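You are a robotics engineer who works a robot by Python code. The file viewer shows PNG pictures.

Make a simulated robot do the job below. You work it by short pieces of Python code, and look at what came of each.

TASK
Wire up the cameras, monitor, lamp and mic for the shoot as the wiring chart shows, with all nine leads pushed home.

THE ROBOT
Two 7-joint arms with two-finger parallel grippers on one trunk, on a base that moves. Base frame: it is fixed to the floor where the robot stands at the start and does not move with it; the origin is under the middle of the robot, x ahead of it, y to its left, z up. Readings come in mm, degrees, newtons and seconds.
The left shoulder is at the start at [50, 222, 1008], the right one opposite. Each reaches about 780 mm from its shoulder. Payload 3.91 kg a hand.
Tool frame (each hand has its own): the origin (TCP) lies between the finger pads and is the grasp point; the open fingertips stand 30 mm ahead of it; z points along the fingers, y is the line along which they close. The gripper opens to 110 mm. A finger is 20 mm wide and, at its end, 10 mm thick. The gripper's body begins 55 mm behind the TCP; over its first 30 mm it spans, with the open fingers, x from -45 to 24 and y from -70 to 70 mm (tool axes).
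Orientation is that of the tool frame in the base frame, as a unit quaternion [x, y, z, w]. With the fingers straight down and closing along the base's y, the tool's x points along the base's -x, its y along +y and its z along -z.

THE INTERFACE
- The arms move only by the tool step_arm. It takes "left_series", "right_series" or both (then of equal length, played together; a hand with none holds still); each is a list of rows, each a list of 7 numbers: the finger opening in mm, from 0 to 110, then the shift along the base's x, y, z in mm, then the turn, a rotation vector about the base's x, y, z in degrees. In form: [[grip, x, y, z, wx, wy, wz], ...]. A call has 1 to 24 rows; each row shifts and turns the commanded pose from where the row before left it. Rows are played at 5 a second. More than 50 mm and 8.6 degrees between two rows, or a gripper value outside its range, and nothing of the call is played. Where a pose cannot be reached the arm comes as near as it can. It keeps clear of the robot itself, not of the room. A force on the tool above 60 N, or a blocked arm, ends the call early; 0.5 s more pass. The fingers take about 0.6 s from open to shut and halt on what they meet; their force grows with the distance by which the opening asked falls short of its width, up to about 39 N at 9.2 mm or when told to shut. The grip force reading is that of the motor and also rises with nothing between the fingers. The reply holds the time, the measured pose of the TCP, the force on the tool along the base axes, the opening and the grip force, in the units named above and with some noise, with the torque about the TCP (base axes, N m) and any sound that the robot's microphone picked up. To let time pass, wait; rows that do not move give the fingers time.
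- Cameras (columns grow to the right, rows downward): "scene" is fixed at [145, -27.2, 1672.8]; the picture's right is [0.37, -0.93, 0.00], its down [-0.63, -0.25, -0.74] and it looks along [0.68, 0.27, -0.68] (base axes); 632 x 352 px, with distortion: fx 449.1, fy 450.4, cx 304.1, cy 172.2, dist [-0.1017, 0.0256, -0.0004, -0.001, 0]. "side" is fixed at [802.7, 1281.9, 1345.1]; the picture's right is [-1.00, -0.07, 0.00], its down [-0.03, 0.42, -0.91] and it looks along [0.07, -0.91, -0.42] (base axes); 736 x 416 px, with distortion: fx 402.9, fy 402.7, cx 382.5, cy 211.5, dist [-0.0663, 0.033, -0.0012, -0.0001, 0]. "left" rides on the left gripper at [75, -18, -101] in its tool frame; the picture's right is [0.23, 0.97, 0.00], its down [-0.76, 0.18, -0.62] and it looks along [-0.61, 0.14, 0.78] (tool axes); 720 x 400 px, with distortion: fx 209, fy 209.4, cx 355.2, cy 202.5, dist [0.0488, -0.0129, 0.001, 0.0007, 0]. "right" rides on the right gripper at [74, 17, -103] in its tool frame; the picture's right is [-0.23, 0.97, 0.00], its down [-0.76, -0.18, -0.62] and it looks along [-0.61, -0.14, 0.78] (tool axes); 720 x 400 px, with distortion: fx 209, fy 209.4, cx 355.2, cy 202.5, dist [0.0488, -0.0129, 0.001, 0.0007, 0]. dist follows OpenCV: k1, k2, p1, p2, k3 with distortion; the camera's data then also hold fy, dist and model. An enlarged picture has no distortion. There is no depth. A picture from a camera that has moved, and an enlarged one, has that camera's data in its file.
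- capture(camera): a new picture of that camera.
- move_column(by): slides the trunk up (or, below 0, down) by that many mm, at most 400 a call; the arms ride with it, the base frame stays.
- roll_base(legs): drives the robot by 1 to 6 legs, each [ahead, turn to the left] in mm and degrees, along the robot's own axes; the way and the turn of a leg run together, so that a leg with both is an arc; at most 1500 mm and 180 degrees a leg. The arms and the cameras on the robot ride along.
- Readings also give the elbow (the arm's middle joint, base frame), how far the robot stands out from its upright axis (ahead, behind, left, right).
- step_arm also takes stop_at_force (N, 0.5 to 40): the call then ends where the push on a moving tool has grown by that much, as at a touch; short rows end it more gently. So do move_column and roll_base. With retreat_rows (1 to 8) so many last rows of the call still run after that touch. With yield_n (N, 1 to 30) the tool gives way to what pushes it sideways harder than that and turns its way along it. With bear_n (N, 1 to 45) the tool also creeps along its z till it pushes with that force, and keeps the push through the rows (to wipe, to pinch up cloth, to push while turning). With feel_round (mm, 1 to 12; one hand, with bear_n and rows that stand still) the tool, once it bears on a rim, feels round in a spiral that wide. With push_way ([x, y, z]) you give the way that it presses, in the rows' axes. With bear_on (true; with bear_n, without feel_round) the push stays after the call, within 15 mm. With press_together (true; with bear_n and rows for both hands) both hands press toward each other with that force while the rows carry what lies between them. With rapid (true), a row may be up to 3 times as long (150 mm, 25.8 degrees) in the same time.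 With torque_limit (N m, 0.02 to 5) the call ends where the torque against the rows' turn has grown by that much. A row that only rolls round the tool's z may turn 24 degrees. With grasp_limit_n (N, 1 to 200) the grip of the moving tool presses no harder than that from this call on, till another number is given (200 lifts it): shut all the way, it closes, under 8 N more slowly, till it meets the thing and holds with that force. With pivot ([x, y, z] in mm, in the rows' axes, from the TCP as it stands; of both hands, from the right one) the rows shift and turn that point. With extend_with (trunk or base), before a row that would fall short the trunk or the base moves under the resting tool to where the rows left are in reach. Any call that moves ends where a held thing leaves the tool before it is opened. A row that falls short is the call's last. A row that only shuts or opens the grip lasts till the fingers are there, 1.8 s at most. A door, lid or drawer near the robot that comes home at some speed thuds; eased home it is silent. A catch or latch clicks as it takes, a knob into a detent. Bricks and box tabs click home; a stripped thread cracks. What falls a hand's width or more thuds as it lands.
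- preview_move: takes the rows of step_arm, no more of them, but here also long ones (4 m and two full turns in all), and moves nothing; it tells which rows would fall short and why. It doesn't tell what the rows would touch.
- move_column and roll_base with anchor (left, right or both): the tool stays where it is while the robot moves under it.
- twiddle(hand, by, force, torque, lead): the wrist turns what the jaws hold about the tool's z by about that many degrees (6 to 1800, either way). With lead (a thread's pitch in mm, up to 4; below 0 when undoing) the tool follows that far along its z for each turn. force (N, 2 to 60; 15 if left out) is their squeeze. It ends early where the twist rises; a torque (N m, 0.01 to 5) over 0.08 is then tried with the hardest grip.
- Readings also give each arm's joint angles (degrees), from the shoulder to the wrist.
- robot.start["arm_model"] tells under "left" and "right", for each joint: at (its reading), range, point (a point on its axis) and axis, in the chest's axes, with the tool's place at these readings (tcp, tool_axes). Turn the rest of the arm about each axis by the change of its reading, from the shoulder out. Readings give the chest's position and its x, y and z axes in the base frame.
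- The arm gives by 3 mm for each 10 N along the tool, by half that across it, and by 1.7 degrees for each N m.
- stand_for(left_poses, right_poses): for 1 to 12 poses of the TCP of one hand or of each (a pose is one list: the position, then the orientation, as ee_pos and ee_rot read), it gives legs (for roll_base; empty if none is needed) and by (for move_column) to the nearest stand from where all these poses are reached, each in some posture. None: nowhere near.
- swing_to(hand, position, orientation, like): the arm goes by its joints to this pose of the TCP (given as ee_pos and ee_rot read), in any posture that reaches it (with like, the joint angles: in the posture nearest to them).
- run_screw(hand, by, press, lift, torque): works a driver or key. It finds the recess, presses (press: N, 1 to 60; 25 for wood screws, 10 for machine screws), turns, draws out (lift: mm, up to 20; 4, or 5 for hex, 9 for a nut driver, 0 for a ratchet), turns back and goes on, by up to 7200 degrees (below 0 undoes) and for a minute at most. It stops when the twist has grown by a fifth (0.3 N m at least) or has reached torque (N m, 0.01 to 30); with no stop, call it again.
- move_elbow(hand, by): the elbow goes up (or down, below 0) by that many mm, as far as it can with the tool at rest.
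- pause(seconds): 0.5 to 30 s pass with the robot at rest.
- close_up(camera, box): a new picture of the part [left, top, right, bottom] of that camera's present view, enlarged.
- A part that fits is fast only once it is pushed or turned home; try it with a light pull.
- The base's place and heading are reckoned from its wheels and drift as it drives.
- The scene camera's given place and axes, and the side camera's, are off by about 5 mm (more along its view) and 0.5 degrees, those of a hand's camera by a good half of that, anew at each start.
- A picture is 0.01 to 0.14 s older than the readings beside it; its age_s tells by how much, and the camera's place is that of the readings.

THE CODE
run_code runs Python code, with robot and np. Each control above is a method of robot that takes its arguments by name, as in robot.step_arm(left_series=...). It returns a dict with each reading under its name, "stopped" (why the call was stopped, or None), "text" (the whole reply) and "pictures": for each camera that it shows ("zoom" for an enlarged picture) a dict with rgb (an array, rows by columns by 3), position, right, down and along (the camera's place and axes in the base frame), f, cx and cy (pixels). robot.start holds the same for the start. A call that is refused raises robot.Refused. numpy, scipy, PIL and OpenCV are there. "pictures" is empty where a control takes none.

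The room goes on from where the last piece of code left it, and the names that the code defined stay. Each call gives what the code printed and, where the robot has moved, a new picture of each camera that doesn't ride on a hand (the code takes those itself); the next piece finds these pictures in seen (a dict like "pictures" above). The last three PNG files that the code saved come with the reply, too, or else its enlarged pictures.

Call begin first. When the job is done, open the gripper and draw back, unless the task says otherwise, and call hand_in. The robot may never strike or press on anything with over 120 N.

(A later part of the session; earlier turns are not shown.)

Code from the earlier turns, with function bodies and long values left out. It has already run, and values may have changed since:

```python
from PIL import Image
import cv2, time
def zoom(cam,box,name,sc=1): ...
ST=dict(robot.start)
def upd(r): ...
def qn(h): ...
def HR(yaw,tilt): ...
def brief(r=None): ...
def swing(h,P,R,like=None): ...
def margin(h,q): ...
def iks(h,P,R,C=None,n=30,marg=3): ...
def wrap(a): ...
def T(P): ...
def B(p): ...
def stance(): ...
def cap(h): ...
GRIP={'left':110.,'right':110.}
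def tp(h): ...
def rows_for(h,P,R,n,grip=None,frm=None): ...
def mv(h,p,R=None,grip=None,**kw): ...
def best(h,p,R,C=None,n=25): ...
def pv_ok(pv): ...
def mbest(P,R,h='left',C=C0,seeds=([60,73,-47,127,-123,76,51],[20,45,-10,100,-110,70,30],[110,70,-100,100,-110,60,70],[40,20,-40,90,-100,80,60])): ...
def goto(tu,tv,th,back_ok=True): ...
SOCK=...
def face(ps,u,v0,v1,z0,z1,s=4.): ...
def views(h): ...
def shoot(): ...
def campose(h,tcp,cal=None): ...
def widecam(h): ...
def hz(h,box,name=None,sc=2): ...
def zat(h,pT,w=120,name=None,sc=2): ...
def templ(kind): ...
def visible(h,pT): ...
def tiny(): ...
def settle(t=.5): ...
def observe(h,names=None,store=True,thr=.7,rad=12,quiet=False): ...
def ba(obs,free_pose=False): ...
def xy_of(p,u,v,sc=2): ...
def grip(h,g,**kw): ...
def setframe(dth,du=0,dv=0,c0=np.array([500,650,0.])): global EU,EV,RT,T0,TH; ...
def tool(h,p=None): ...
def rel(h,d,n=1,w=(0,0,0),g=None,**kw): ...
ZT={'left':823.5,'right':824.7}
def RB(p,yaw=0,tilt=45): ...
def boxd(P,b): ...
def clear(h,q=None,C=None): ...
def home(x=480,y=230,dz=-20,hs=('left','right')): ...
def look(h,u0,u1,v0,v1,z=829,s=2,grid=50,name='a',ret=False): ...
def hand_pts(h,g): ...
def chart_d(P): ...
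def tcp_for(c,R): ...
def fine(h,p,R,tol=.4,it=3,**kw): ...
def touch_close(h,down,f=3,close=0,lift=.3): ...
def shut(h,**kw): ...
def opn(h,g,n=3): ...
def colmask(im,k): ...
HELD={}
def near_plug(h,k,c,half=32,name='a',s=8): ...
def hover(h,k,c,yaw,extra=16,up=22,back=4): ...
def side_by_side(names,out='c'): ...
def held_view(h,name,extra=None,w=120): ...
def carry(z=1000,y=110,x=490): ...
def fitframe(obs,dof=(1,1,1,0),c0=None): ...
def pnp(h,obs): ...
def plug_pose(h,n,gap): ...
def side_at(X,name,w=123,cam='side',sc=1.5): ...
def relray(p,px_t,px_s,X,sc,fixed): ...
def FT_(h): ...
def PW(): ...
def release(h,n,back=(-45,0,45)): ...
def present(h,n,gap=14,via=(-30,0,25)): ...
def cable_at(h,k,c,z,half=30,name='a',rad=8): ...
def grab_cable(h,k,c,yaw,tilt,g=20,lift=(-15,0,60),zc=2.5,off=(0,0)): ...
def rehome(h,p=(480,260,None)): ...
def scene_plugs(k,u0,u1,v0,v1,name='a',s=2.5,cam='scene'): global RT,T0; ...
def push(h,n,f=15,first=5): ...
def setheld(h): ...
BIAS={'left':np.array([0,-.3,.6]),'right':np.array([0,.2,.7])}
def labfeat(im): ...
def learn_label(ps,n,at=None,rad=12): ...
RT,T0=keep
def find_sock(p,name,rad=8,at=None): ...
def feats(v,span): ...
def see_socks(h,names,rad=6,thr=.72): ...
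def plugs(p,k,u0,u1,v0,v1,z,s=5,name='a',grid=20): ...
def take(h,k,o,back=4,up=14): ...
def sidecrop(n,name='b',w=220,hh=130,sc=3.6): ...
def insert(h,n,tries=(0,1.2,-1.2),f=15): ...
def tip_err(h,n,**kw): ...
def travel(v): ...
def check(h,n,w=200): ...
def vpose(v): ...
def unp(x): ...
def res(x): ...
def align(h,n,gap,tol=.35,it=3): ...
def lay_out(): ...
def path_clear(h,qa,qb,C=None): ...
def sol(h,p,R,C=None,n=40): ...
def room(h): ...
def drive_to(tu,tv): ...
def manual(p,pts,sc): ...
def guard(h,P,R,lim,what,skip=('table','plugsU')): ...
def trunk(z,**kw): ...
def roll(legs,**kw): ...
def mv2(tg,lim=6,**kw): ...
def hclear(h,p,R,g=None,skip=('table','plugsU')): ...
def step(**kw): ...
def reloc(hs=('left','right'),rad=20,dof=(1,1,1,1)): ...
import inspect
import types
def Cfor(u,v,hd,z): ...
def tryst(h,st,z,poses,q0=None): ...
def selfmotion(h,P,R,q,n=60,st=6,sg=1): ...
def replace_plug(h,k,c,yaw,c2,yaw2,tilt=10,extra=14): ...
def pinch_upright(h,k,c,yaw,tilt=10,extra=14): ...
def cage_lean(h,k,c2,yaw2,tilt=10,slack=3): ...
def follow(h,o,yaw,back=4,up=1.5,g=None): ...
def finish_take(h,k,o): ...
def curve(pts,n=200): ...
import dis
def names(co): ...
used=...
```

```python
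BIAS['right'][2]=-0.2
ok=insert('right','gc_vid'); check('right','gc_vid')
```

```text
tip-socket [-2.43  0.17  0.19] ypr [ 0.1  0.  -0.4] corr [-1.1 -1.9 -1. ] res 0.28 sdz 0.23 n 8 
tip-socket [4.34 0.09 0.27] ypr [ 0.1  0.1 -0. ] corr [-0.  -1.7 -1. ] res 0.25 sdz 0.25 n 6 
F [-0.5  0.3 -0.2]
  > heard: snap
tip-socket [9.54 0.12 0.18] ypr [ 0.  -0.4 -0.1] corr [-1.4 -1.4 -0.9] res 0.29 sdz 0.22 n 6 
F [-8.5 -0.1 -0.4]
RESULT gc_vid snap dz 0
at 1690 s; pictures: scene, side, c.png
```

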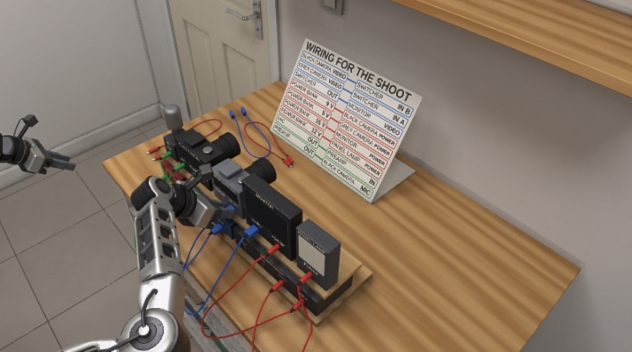

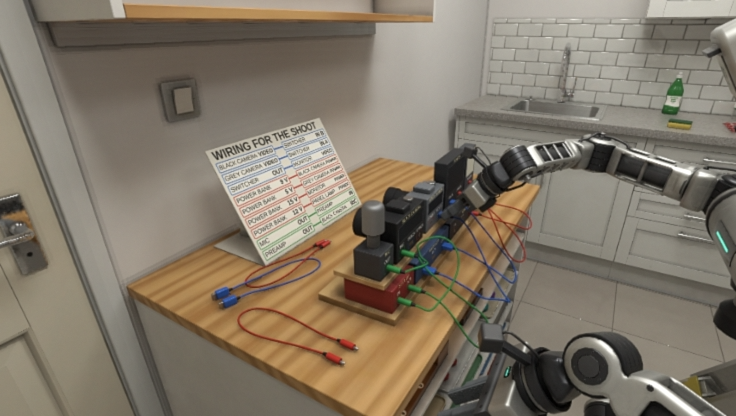

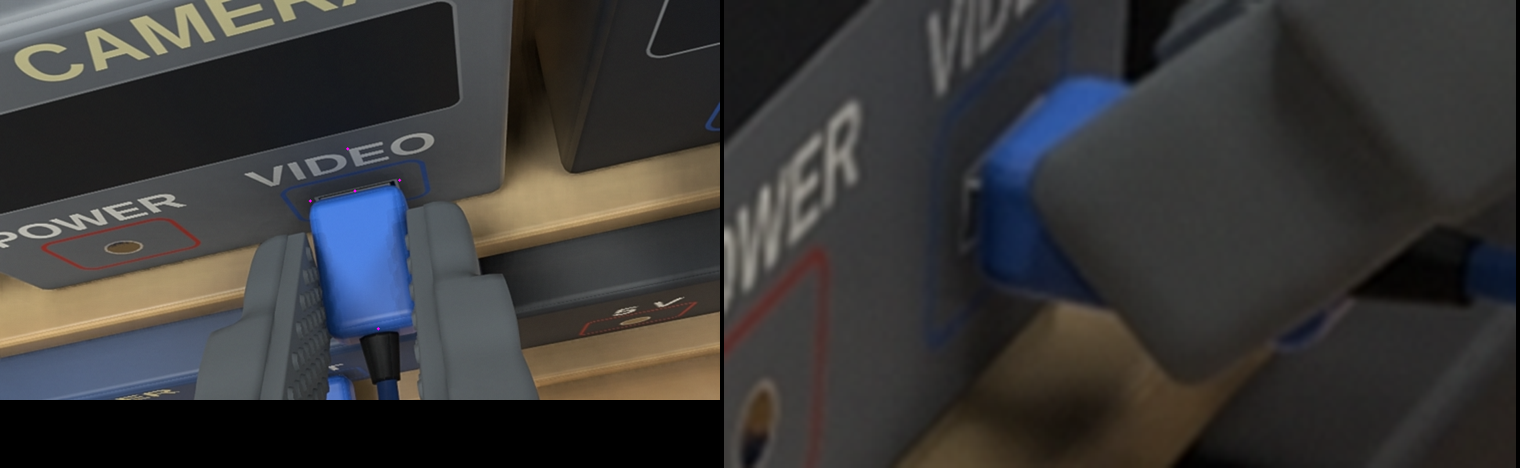

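```python
r=rel('right',[0,0,0],10,bear_n=15,push_way=PW(),bear_on=True); tip_err('right','gc_vid'); print(FT_('right')); check('right','gc_vid')
```

```text
tip-socket [10.71  0.16 -0.11] ypr [ 0.  -0.8 -0.3] corr [-1.6 -2.1 -1.6] res 0.07 sdz 0.27 n 3 
[-14.2  -1.7   0. ]
at 1692 s; pictures: scene, side, c.png
```

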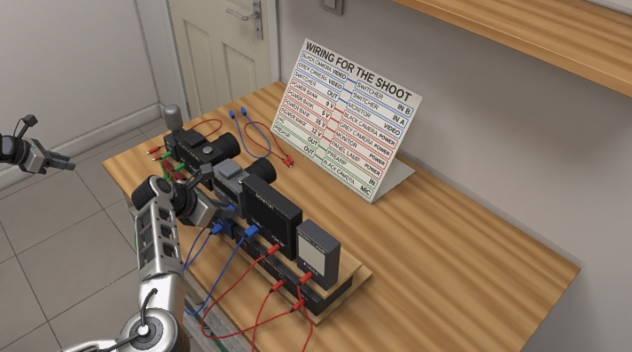

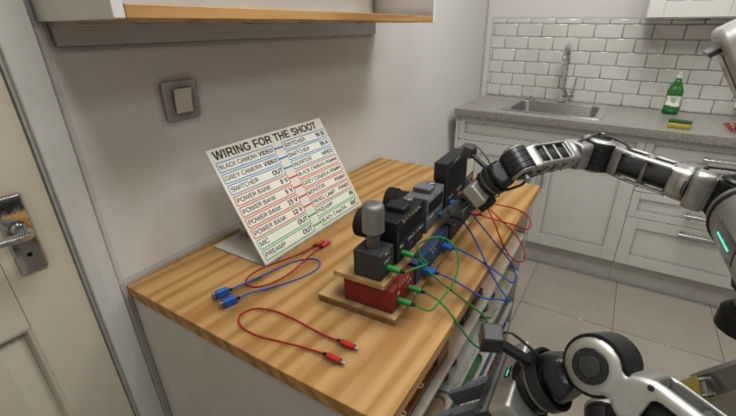

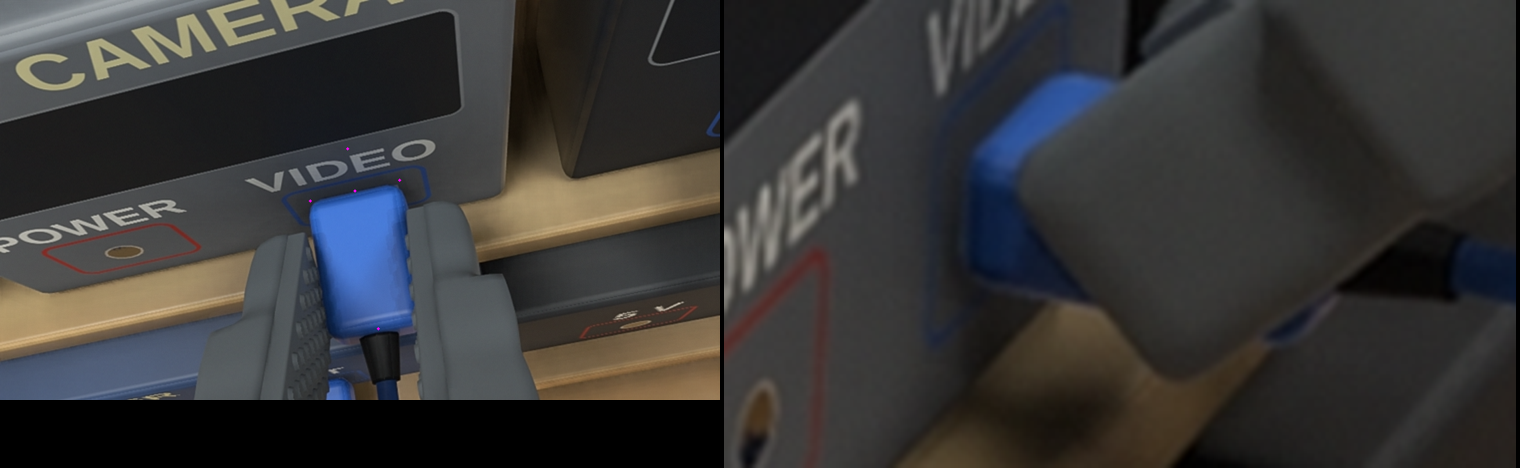

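```python
def push(h,n,f=15,first=5):
    k=HELD[h]['k']; depth={'g':14,'r':10,'b':10}[k]
    r=upd(robot.step_arm(**{h+'_series':[[0.,*[float(a) for a in RT[:,0]],0,0,0]]*(depth+3)},stop_at_force=first))
    snap='snap' in r['text']
    if 'heard' in r['text']: print('  >',[l for l in r['text'].split('\n') if 'heard' in l])
    settle(); e,P,R=tip_err(h,n); print('F',FT_(h))
    if e[0]<2.5: print('NOT IN'); return False
    r=rel(h,[0,0,0],18,bear_n=f,push_way=PW(),bear_on=True); e,P,R=tip_err(h,n); print('F',FT_(h))
    return snap or 'snap' in r['text'] or 'click' in r['text']
release('right','gc_vid')
mv('right',[400,700,1000],HR(0,40),sp=15); settle()
def plugview(h,ns,name='c',w=60):
    ims=[]
    for n in ns:
        p=zat(h,np.array(SOCK[n][:3])-[8,0,0],w=w); im=Image.fromarray(p['rgb']).resize((480,267),Image.BICUBIC); im=np.array(im); cv2.putText(im,n,(5,18),0,.6,(255,255,0),2); ims.append(im)
    while len(ims)%3: ims.append(np.zeros_like(ims[0]))
    Image.fromarray(np.vstack([np.hstack(ims[i:i+3]) for i in range(0,len(ims),3)])).save(name+'.png')
plugview('right',['inA','sw_out','gc_vid','mon_vid','bc_mic','pre_out'],w=110)
```

```text
F before opening [-2.1 -0.1 -0.3]
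at 1701 s; pictures: scene, side, c.png
```

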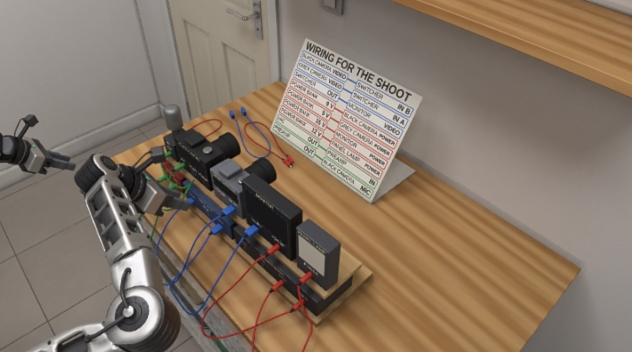

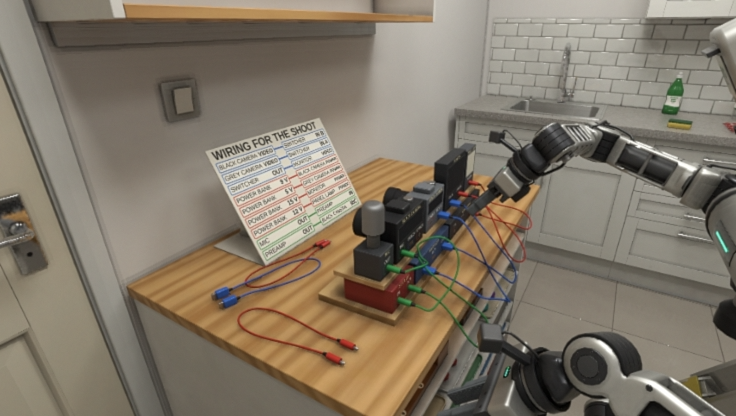

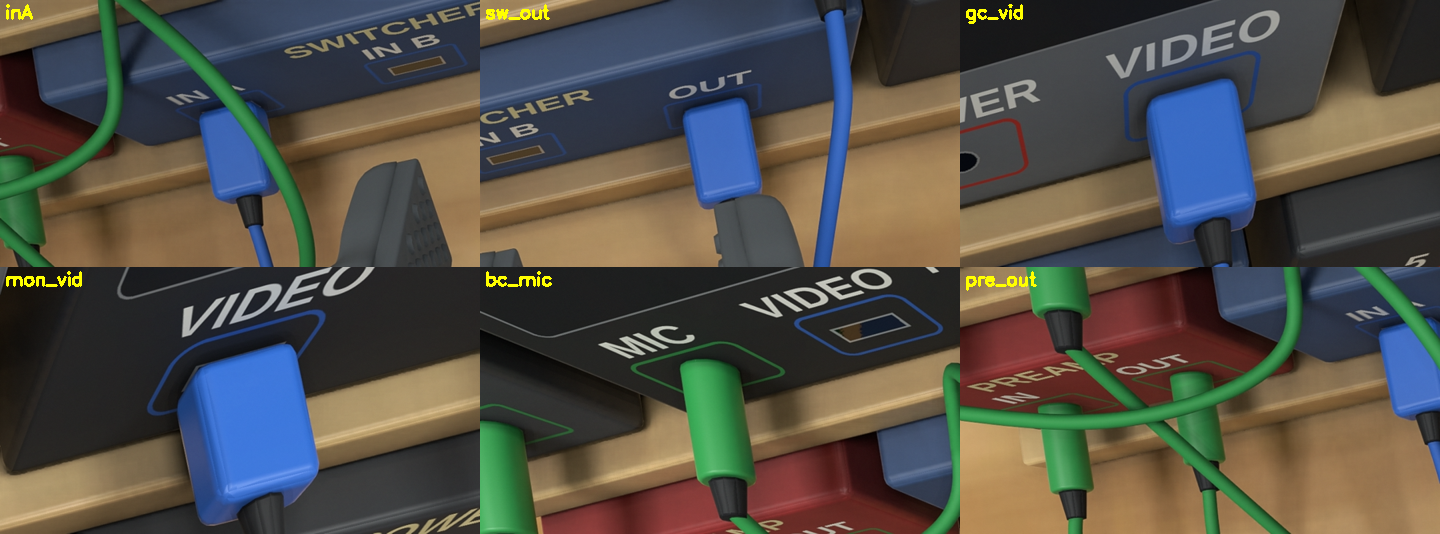

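```python
print({k:v for k,v in ST.items() if 'trunk' in k})
mv('right',[340,600,1020],HR(0,45),sp=20); mv('left',[310,1000,1010],HR(0,45),sp=30)
home(x=450); trunk(1250)
goto(45,900,50); settle()
h='right'
mv(h,[660,850,1130],HR(40,15),grip=20,sp=25); mv(h,[740,850,1010],HR(10,3),sp=18); settle(); print(clear(h),room(h),qn(h))
look(h,640,900,720,1100,s=3,grid=50,name='a'); tiny()
```

```text
{'trunk travel left (down, up)': [-270.0, 212.0]}
stance [ 52.4 903.4  50.3]
{'upper': ('mon', 126), 'fore': ('mon', 136)} {'counter': 152, 'wall': 175, 'kitchen': 1492, 'shelf': 90} [ 80.4  82.1 -86.9  77.9 -92.   81.2  36. ]
at 1720 s; pictures: scene, side, a.png, t.png
```

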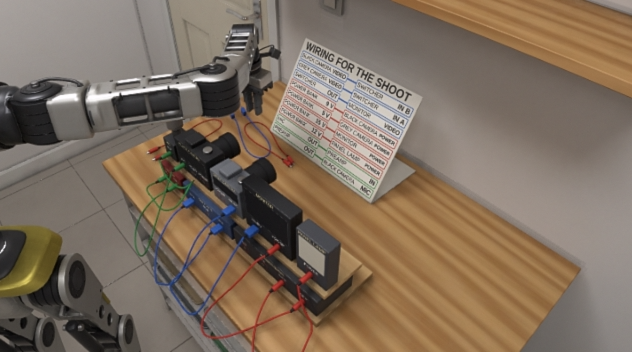

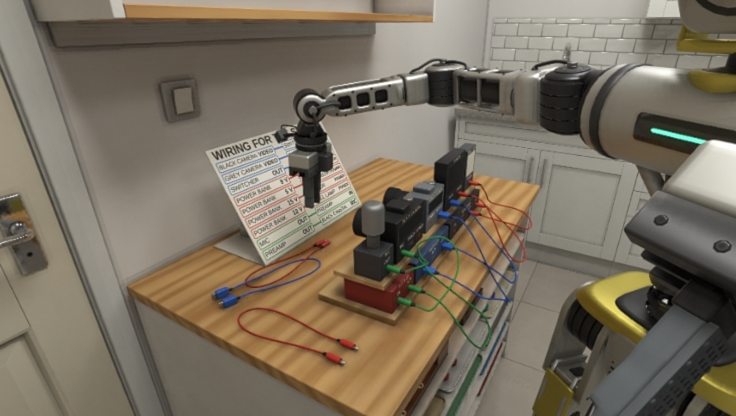

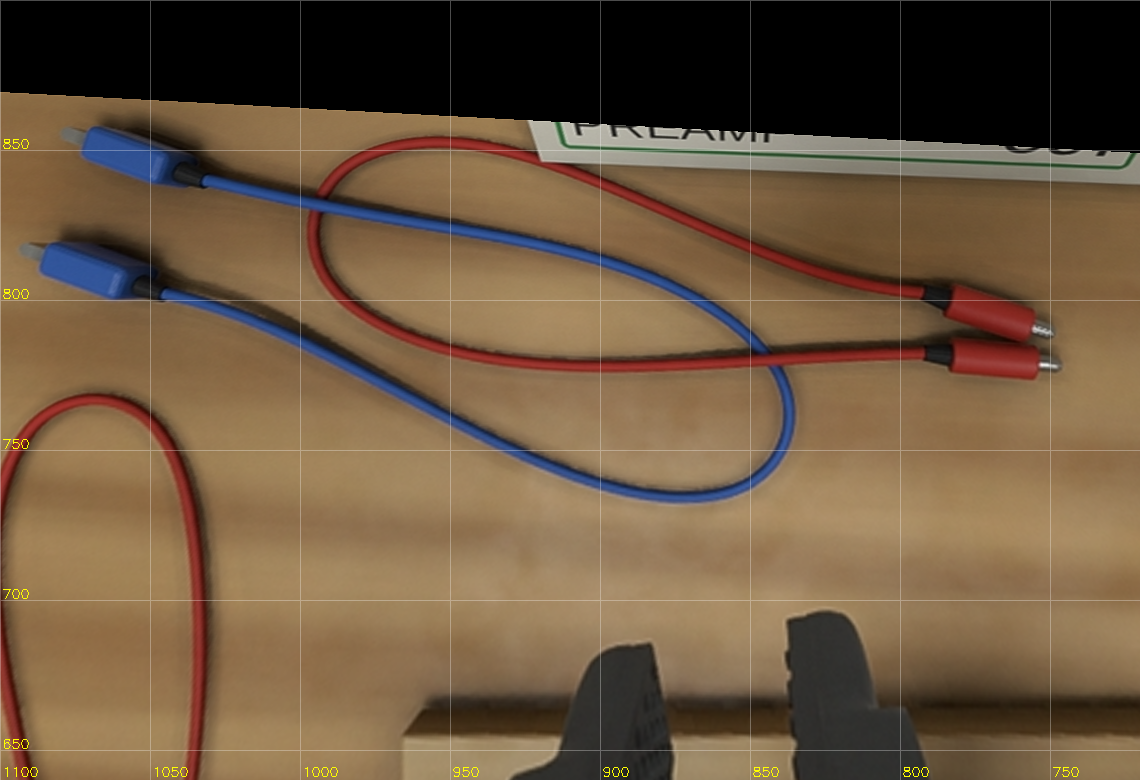

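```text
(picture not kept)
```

```python
R=HR(0,0)
mv(h,[753,838,824+30+70],R,20,sp=14,stop_at_force=8)
mv(h,[753,838,824+30+30],R,20,sp=10,stop_at_force=8); settle(); print(clear(h),FT_(h))
q,d=cable_at(h,'b',np.array([757,838.]),ZT[h]+3,half=40); print(tool(h)[0])
fine(h,[757,q[1]+1.5,ZT[h]+30+13],R,tol=.8,it=2); print(clear(h))
touch_close(h,20); print(clear(h))
step(**{h+'_series':[[GRIP[h],0,0,0,0,0,0]]*4},bear_n=2,push_way=[0,0,-1],bear_on=True); shut(h)
rel(h,[0,-30,35],5,stop_at_force=6); settle(); print('gap',ST[h+'_finger_gap'],FT_(h))
zoom('side',[200,180,400,330],'b',1); zoom('scene',[200,90,350,220],'c',1)
```

```text
{'upper': ('mon', 107), 'fore': ('cams', 66)} [-0.6  0.6  0.4]
cable [756.7 837.1] dir -19.3
[757.6834134  838.05479202 885.81424501]
{'upper': ('mon', 103), 'fore': ('cams', 52)}
touch corner [746.4 839.4 822.3] F [0.3, 0.6, -0.4]
{'upper': ('mon', 101), 'fore': ('cams', 42)}
gap 2.5 gripF 38.8 F [1.0, 0.0, 2.9]
gap 2.5 [-0.5 -0.2  0.4]
at 1737 s; pictures: scene, side, a.png, b.png, c.png
```

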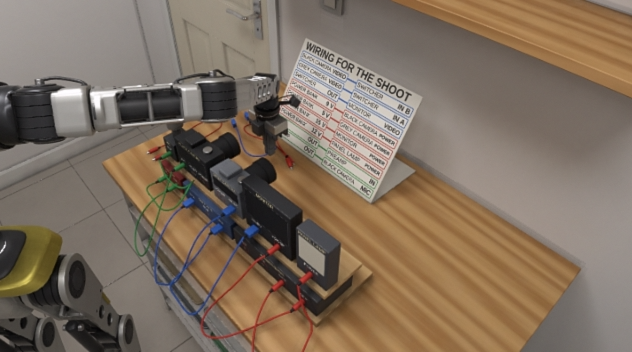

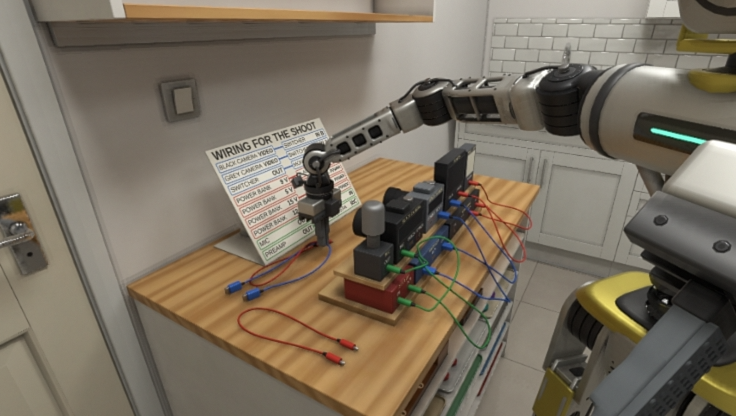

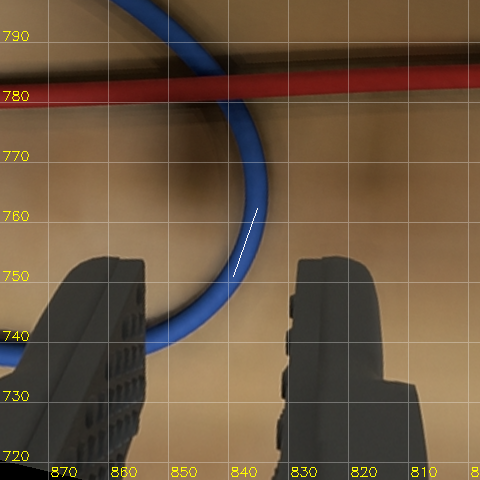

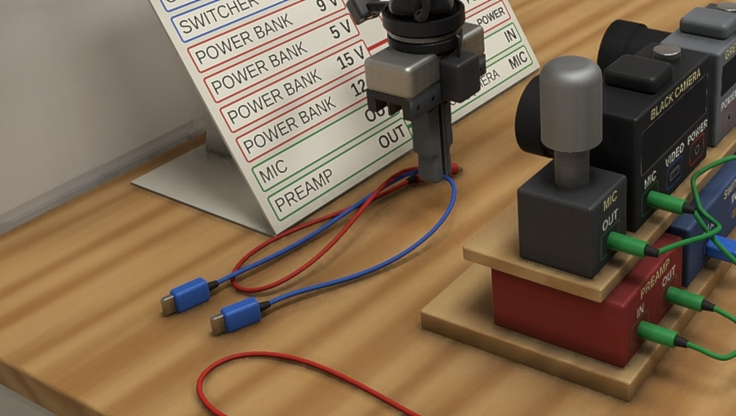

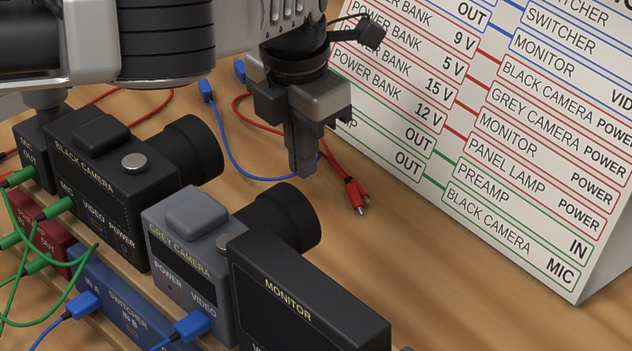

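```python
rel(h,[25,-75,35],9,stop_at_force=5); settle(); print(clear(h),FT_(h),tp(h)[0],hclear(h,*tp(h)))
zoom('side',[200,180,400,330],'b',1); zoom('scene',[200,90,350,220],'c',1)
look(h,680,900,640,1000,s=3,grid=50,name='a')
```

```text
{'upper': ('mon', 107), 'fore': ('cams', 98)} [0.7 0.4 0. ] [777.09049515 733.63035644 920.3       ] ('chart', 55)
at 1741 s; pictures: scene, side, b.png, c.png, a.png
```

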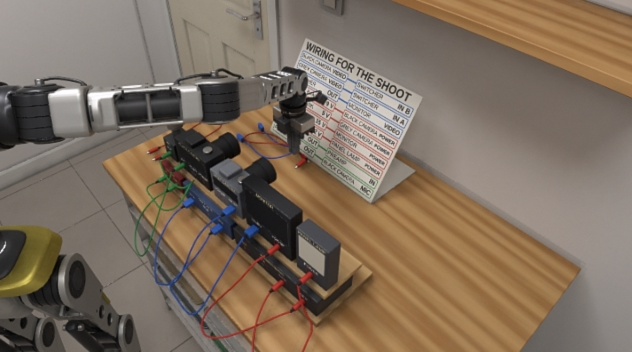

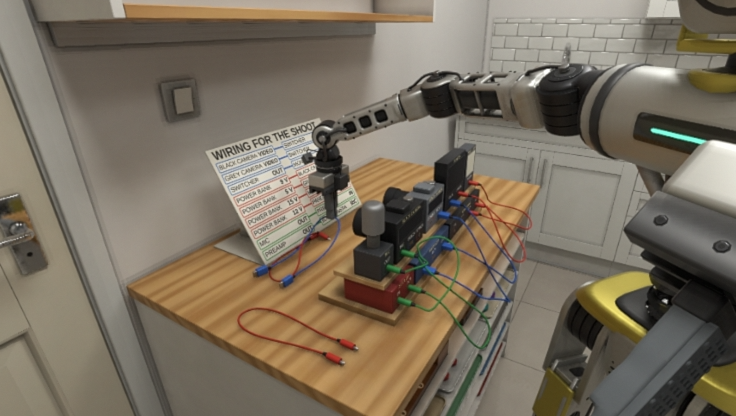

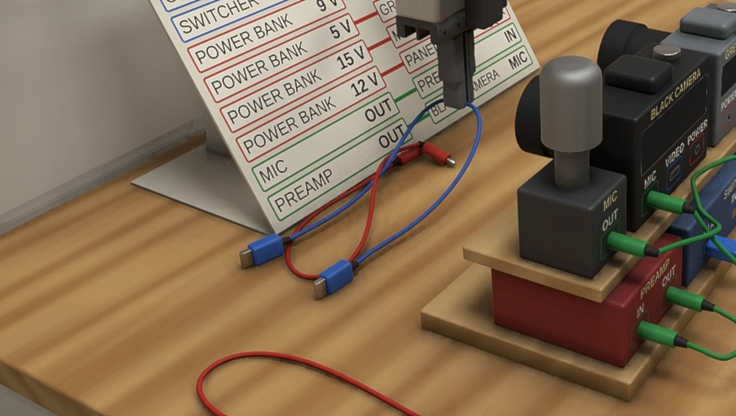

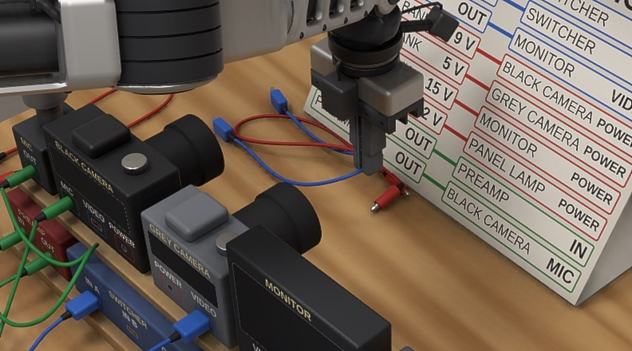

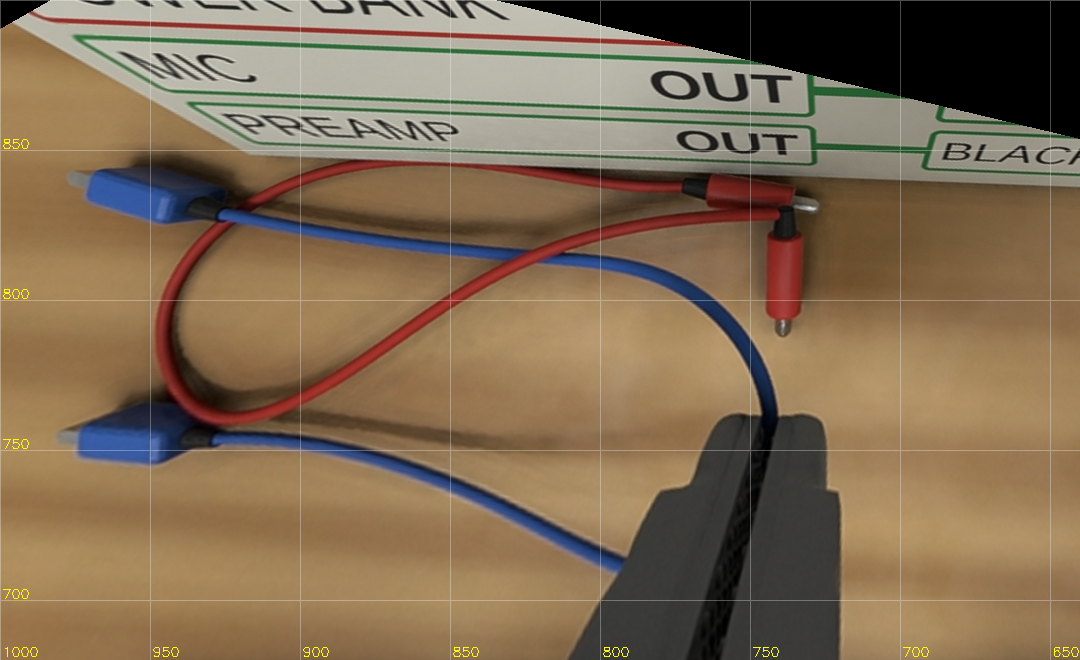

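```python
mv(h,[780,800,1020],HR(5,12),sp=10,stop_at_force=5); settle(); print(clear(h),room(h),hclear(h,*tp(h)))
zoom('side',[200,130,400,330],'a',1)
mv(h,[765,815,1100],HR(15,35),sp=10,stop_at_force=5); settle(1); print(clear(h),room(h),hclear(h,*tp(h)),qn(h))
zoom('side',[200,130,400,330],'b',1); zoom('scene',[200,60,350,220],'c',1)
```

```text
{'upper': ('mon', 125), 'fore': ('mon', 134)} {'counter': 162, 'wall': 154, 'kitchen': 1469, 'shelf': 82} ('wallshelf', 101)
{'upper': ('mon', 148), 'fore': ('mon', 153)} {'counter': 242, 'wall': 216, 'kitchen': 1419, 'shelf': 75} ('wallshelf', 82) [  75.6  101.5  -74.9  100.6 -108.7   62.    39.8]
at 1753 s; pictures: scene, side, a.png, b.png, c.png
```

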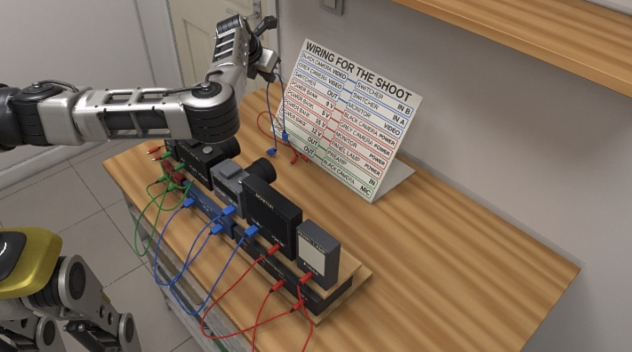

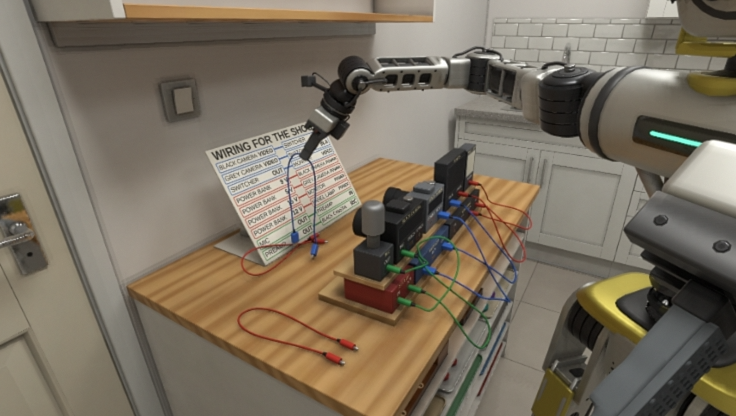

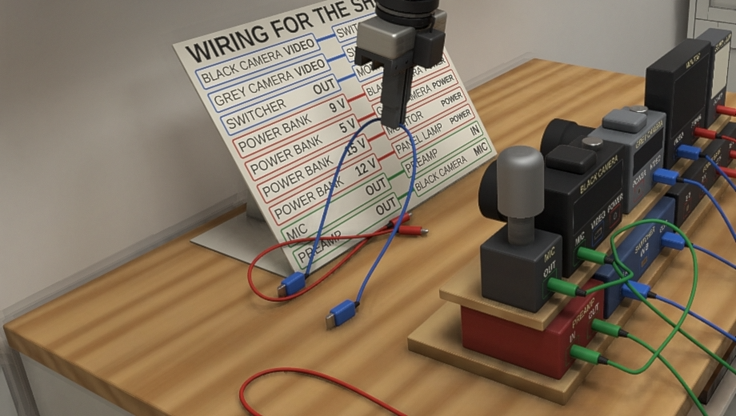

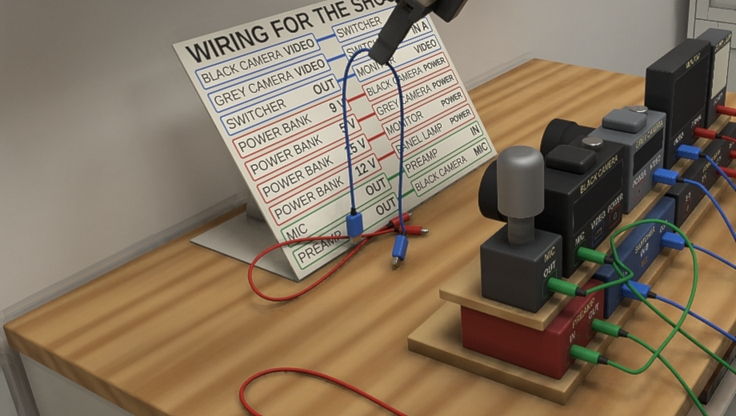

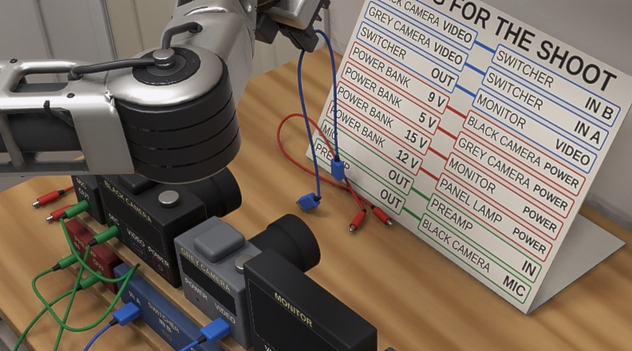

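```python
mv(h,[735,850,1170],HR(25,45),sp=12); print(room(h),qn(h))
mv(h,[700,1060,1190],HR(45,45),sp=14); print(room(h),qn(h))
p,R=RB([480,-230,1200],0,45); mv(h,p,R,sp=14); settle(1); print(qn(h),tp(h)[0])
roll([[0,20],[-715,0],[0,-70]]); print(stance())
u_,v_,hd_=stance(); goto(20,v_+0,0); settle(2); print(tp('right')[0],tp('left')[0])
```

```text
{'counter': 315, 'wall': 252, 'kitchen': 1407, 'shelf': 32} [  78.8  105.3  -68.2  110.7 -108.4   61.3   36.4]
{'counter': 335, 'wall': 282, 'kitchen': 1535, 'shelf': 37} [  82.5   72.9  -65.3  102.8 -113.6   70.1   35.2]
[  88.7   60.5  -68.9  124.  -119.3   85.3   60.3] [ 537.90854934 1123.66000506 1198.8       ]
(np.float64(-191.4), np.float64(217.4), np.float64(-0.5))
stance [ 18.8 217.   -0.9]
[ 498.39015568  -23.00758259 1198.        ] [ 473.73799357  436.60965045 1218.3       ]
at 1778 s; pictures: scene, side
```

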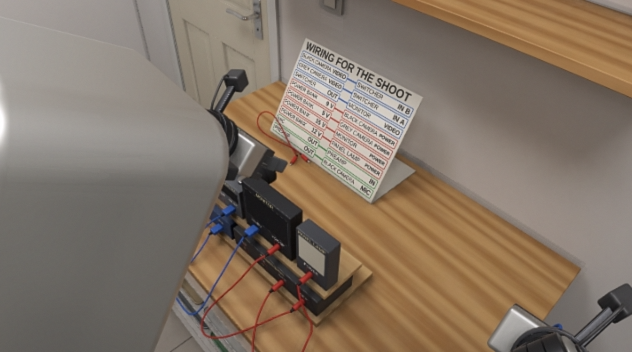

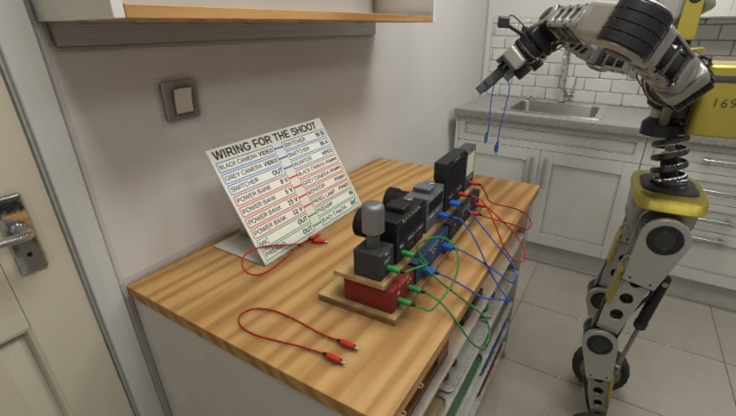

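```python
mv('left',[380,490,1250],HR(0,45),sp=25)
trunk(1110,anchor='right'); print(tp(h)[0],tp('left')[0],qn(h))
mv(h,[700,145,1160],HR(50,45),sp=12); settle(4); print(qn(h),room(h))
zoom('scene',[330,100,632,352],'a',1)
```

```text
[ 498.63544334  -21.60764189 1199.8       ] [ 379.73915011  490.33103751 1119.4       ] [ 104.4   51.6  -61.6  109.5 -106.6   99.2   51.7]
[101.4   6.4 -58.9  28.  -91.6  75.6 -29.5] {'counter': 278, 'wall': 274, 'kitchen': 810, 'shelf': 51}
at 1795 s; pictures: scene, side, a.png
```

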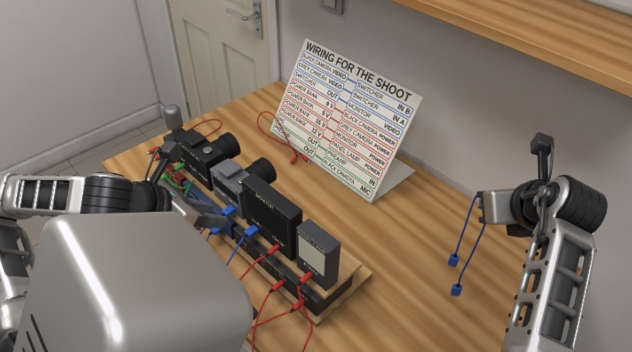

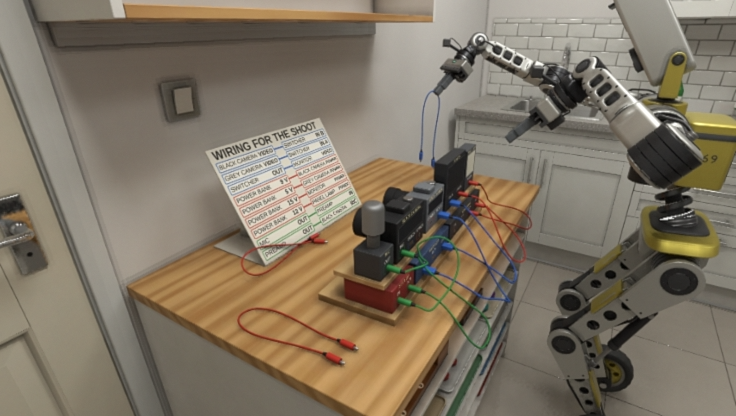

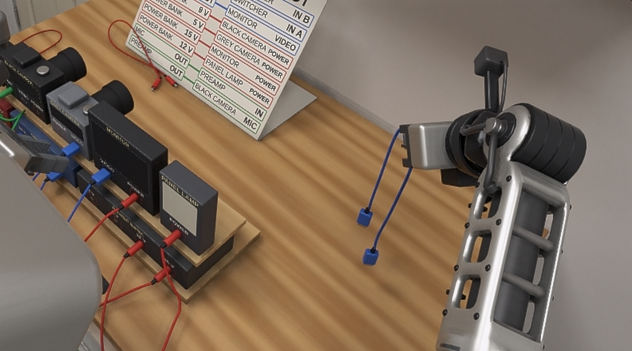

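```python
mv(h,[690,145,1090],HR(58,45),sp=10)
mv(h,[480,140,900],HR(88,45),sp=12); mv(h,[430,140,860],sp=10); mv(h,[385,140,856],sp=10); settle(1); print(clear(h),qn(h))
mv('left',[430,330,1090],HR(-40,45),grip=60,sp=20); settle()
p=look('left',340,740,20,380,s=2,grid=50,name='a'); pl=plugs(p,'b',450,720,60,300,829,s=4,name=None)
```

```text
{'upper': ('table', 247), 'fore': ('table', 117)} [ 45.7  51.3 -62.1 118.1 -92.3  56.1 -36.4]
plug [621.5 177.4] yaw 5.0 L 31.4 W 20.8
plug [620.2 143. ] yaw 5.2 L 31.5 W 21.5
at 1812 s; pictures: scene, side, a.png
```

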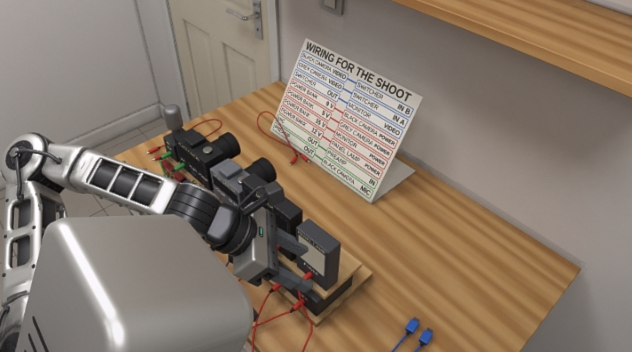

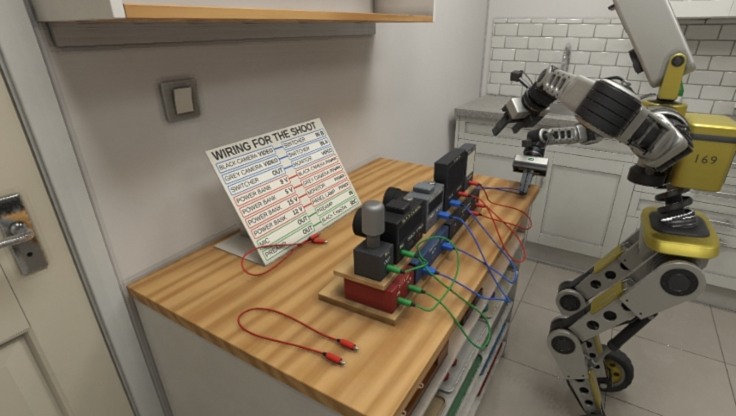

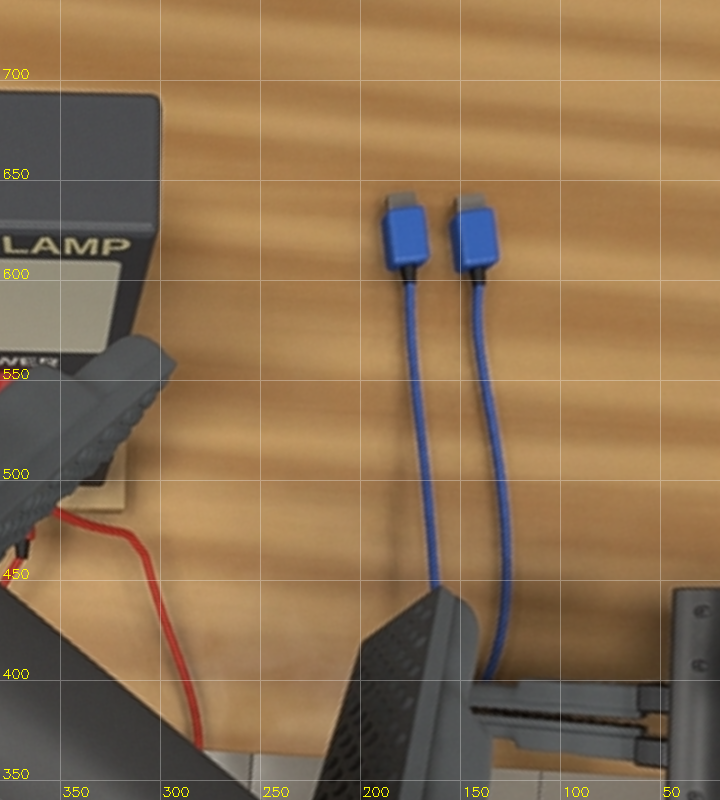

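```python
opn(h,24); rel(h,[0,-25,60],4)
mv('left',[400,420,1090],HR(-30,45),sp=20)
mv(h,[480,80,980],HR(30,45),sp=20)
o=hover('right','b',[620,143],5,extra=7)
print(o['c'],o['yaw'],o['L'],o['W']); look('right',560,680,90,230,s=5,grid=10,name='b')
```

```text
WARN right off by 4.7
clear ('board', 140)
{'upper': ('table', 125), 'fore': ('table', 111)}
plug [619.  147.6] yaw 6.7 L 28.3 W 18.6
[619.00270996 147.6277766 ] 6.693665200781333 28.31852402122166 18.556217382557165
at 1822 s; pictures: scene, side, a.png, b.png
```

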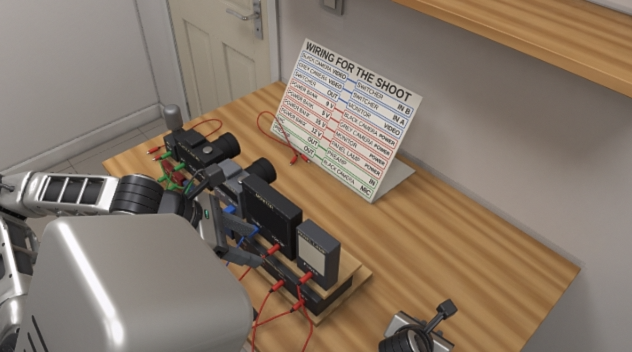

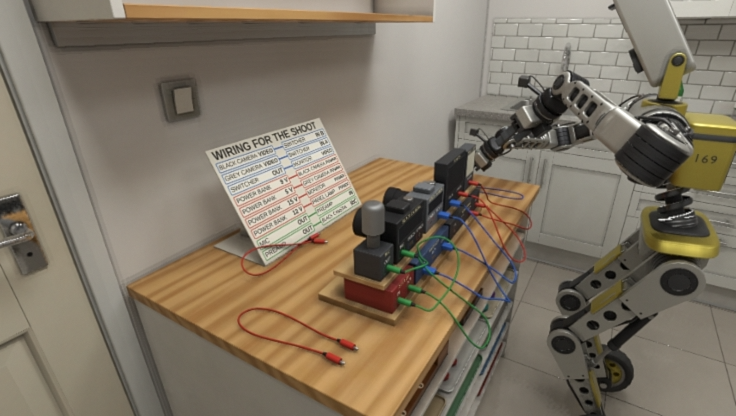

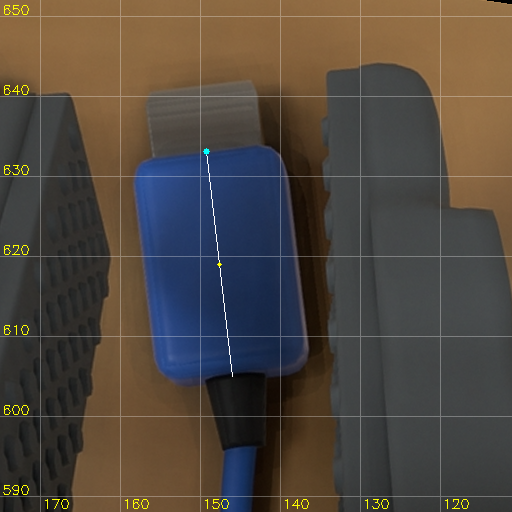

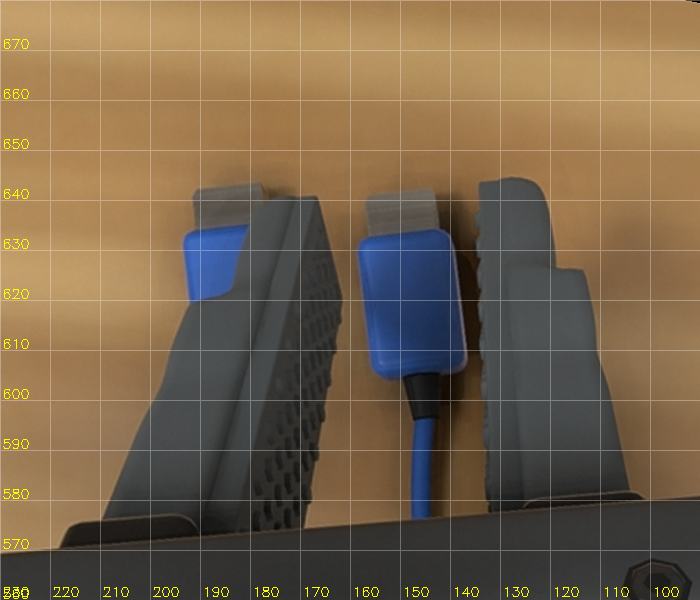

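```python
take('right','b',o); rel('right',[-8,0,30],3); held_view('right','a')
mv('right',[540,40,940],HR(10,45),sp=12); mv('right',[500,-40,1000],HR(15,45),sp=12); settle()
mv('left',[480,230,1010],HR(-10,45),grip=30,sp=20); settle()
p=look('left',340,700,20,340,s=2,grid=50,name='b'); pl=plugs(p,'b',450,700,60,280,829,s=4,name=None)
```

```text
touch corner [614.4 147.7 824.8] F [-0.2, 0.2, 0.6]
gap 17.7 gripF 38.9 F [0.2, -0.2, 1.5]
plug [624.3 176.8] yaw -1.8 L 24.9 W 5.6
plug [620.5 150.3] yaw 3.6 L 29.4 W 17.3
in hand: centre [-1.  -0.9 30.5] corner z 824.5
in-hand height fix 0.0
plug [618.4 172.7] yaw 17.5 L 30.7 W 19.9
at 1840 s; pictures: scene, side, a.png, b.png
```

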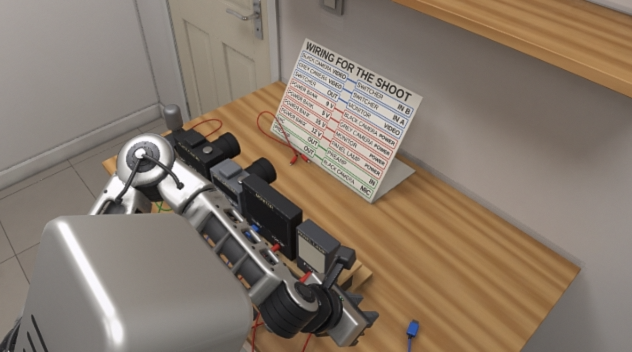

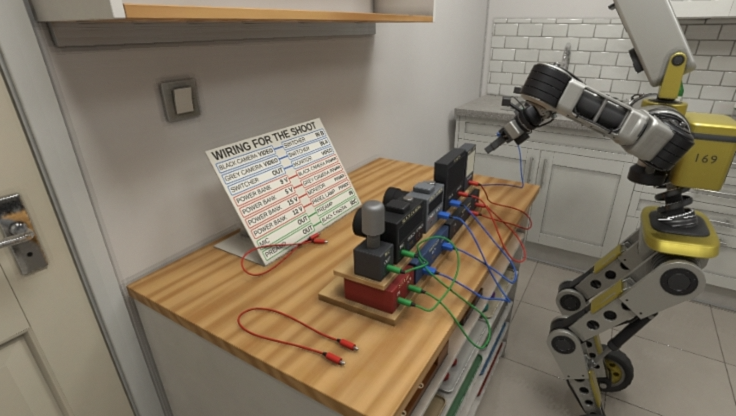

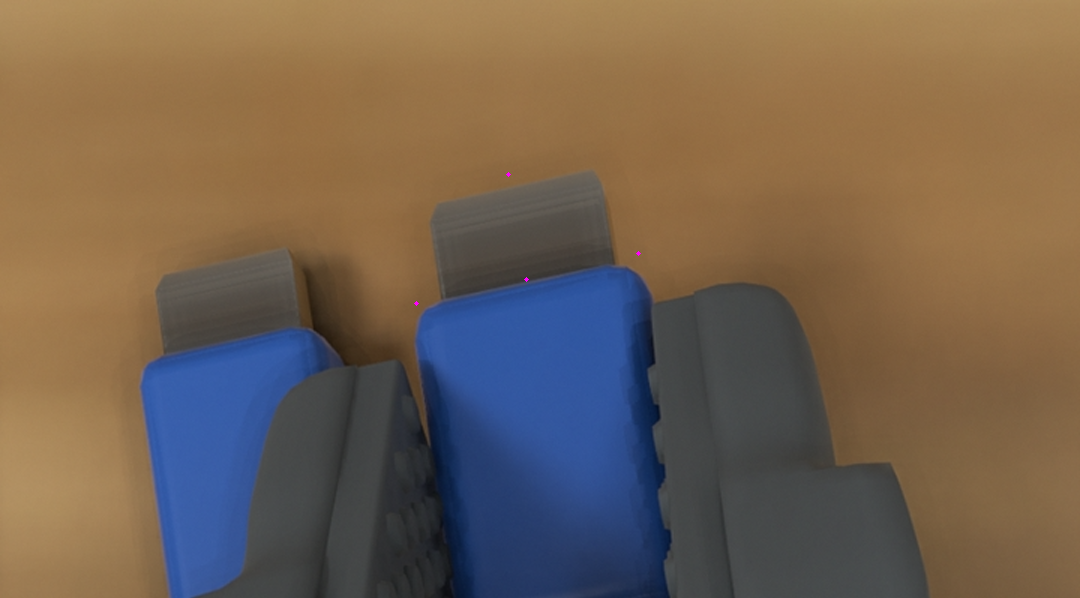

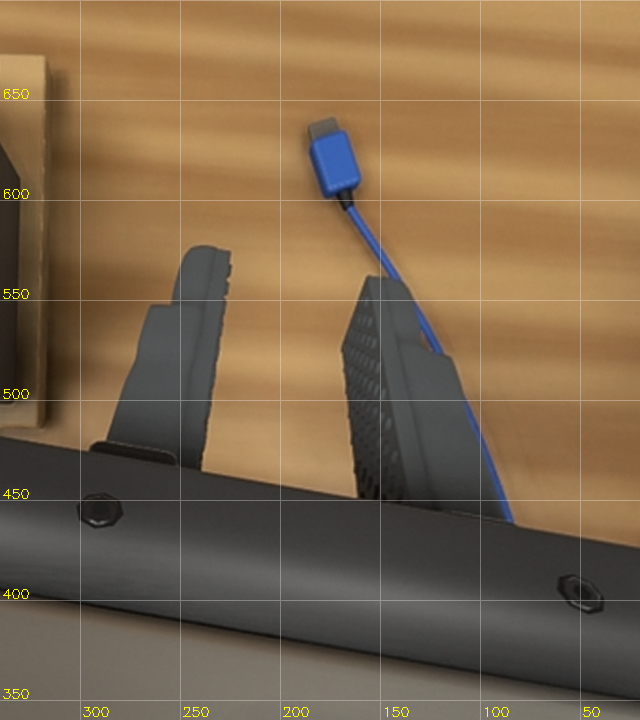

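```python
o=hover('left','b',[618.4,172.7],15,extra=12)
print(o['c'],o['yaw'],o['L'],o['W'],qn('left'))
if abs(o['yaw']-17)<12 and 16<o['W']<21: 
    take('left','b',o,back=6); rel('left',[-10,0,30],3); held_view('left','a')
```

```text
clear ('board', 124)
{'upper': ('mon', 95), 'fore': ('mon', 73)}
plug [619.1 173.8] yaw 18.0 L 28.3 W 18.7
[619.06321866 173.8077042 ] 18.038024103269645 28.324820697757183 18.66393275294559 [  93.1   -6.6 -116.2   66.9 -123.8   70.8  104. ]
touch corner [613.3 172.9 823.5] F [-0.6, 1.0, -0.7]
gap 17.9 gripF 39.2 F [0.4, 0.8, 2.6]
plug [618.4 174.6] yaw 21.2 L 29.8 W 17.6
in hand: centre [-0.6  0.8 31. ] corner z 822.7
in-hand height fix 0.0
at 1852 s; pictures: scene, side, b.png, a.png
```

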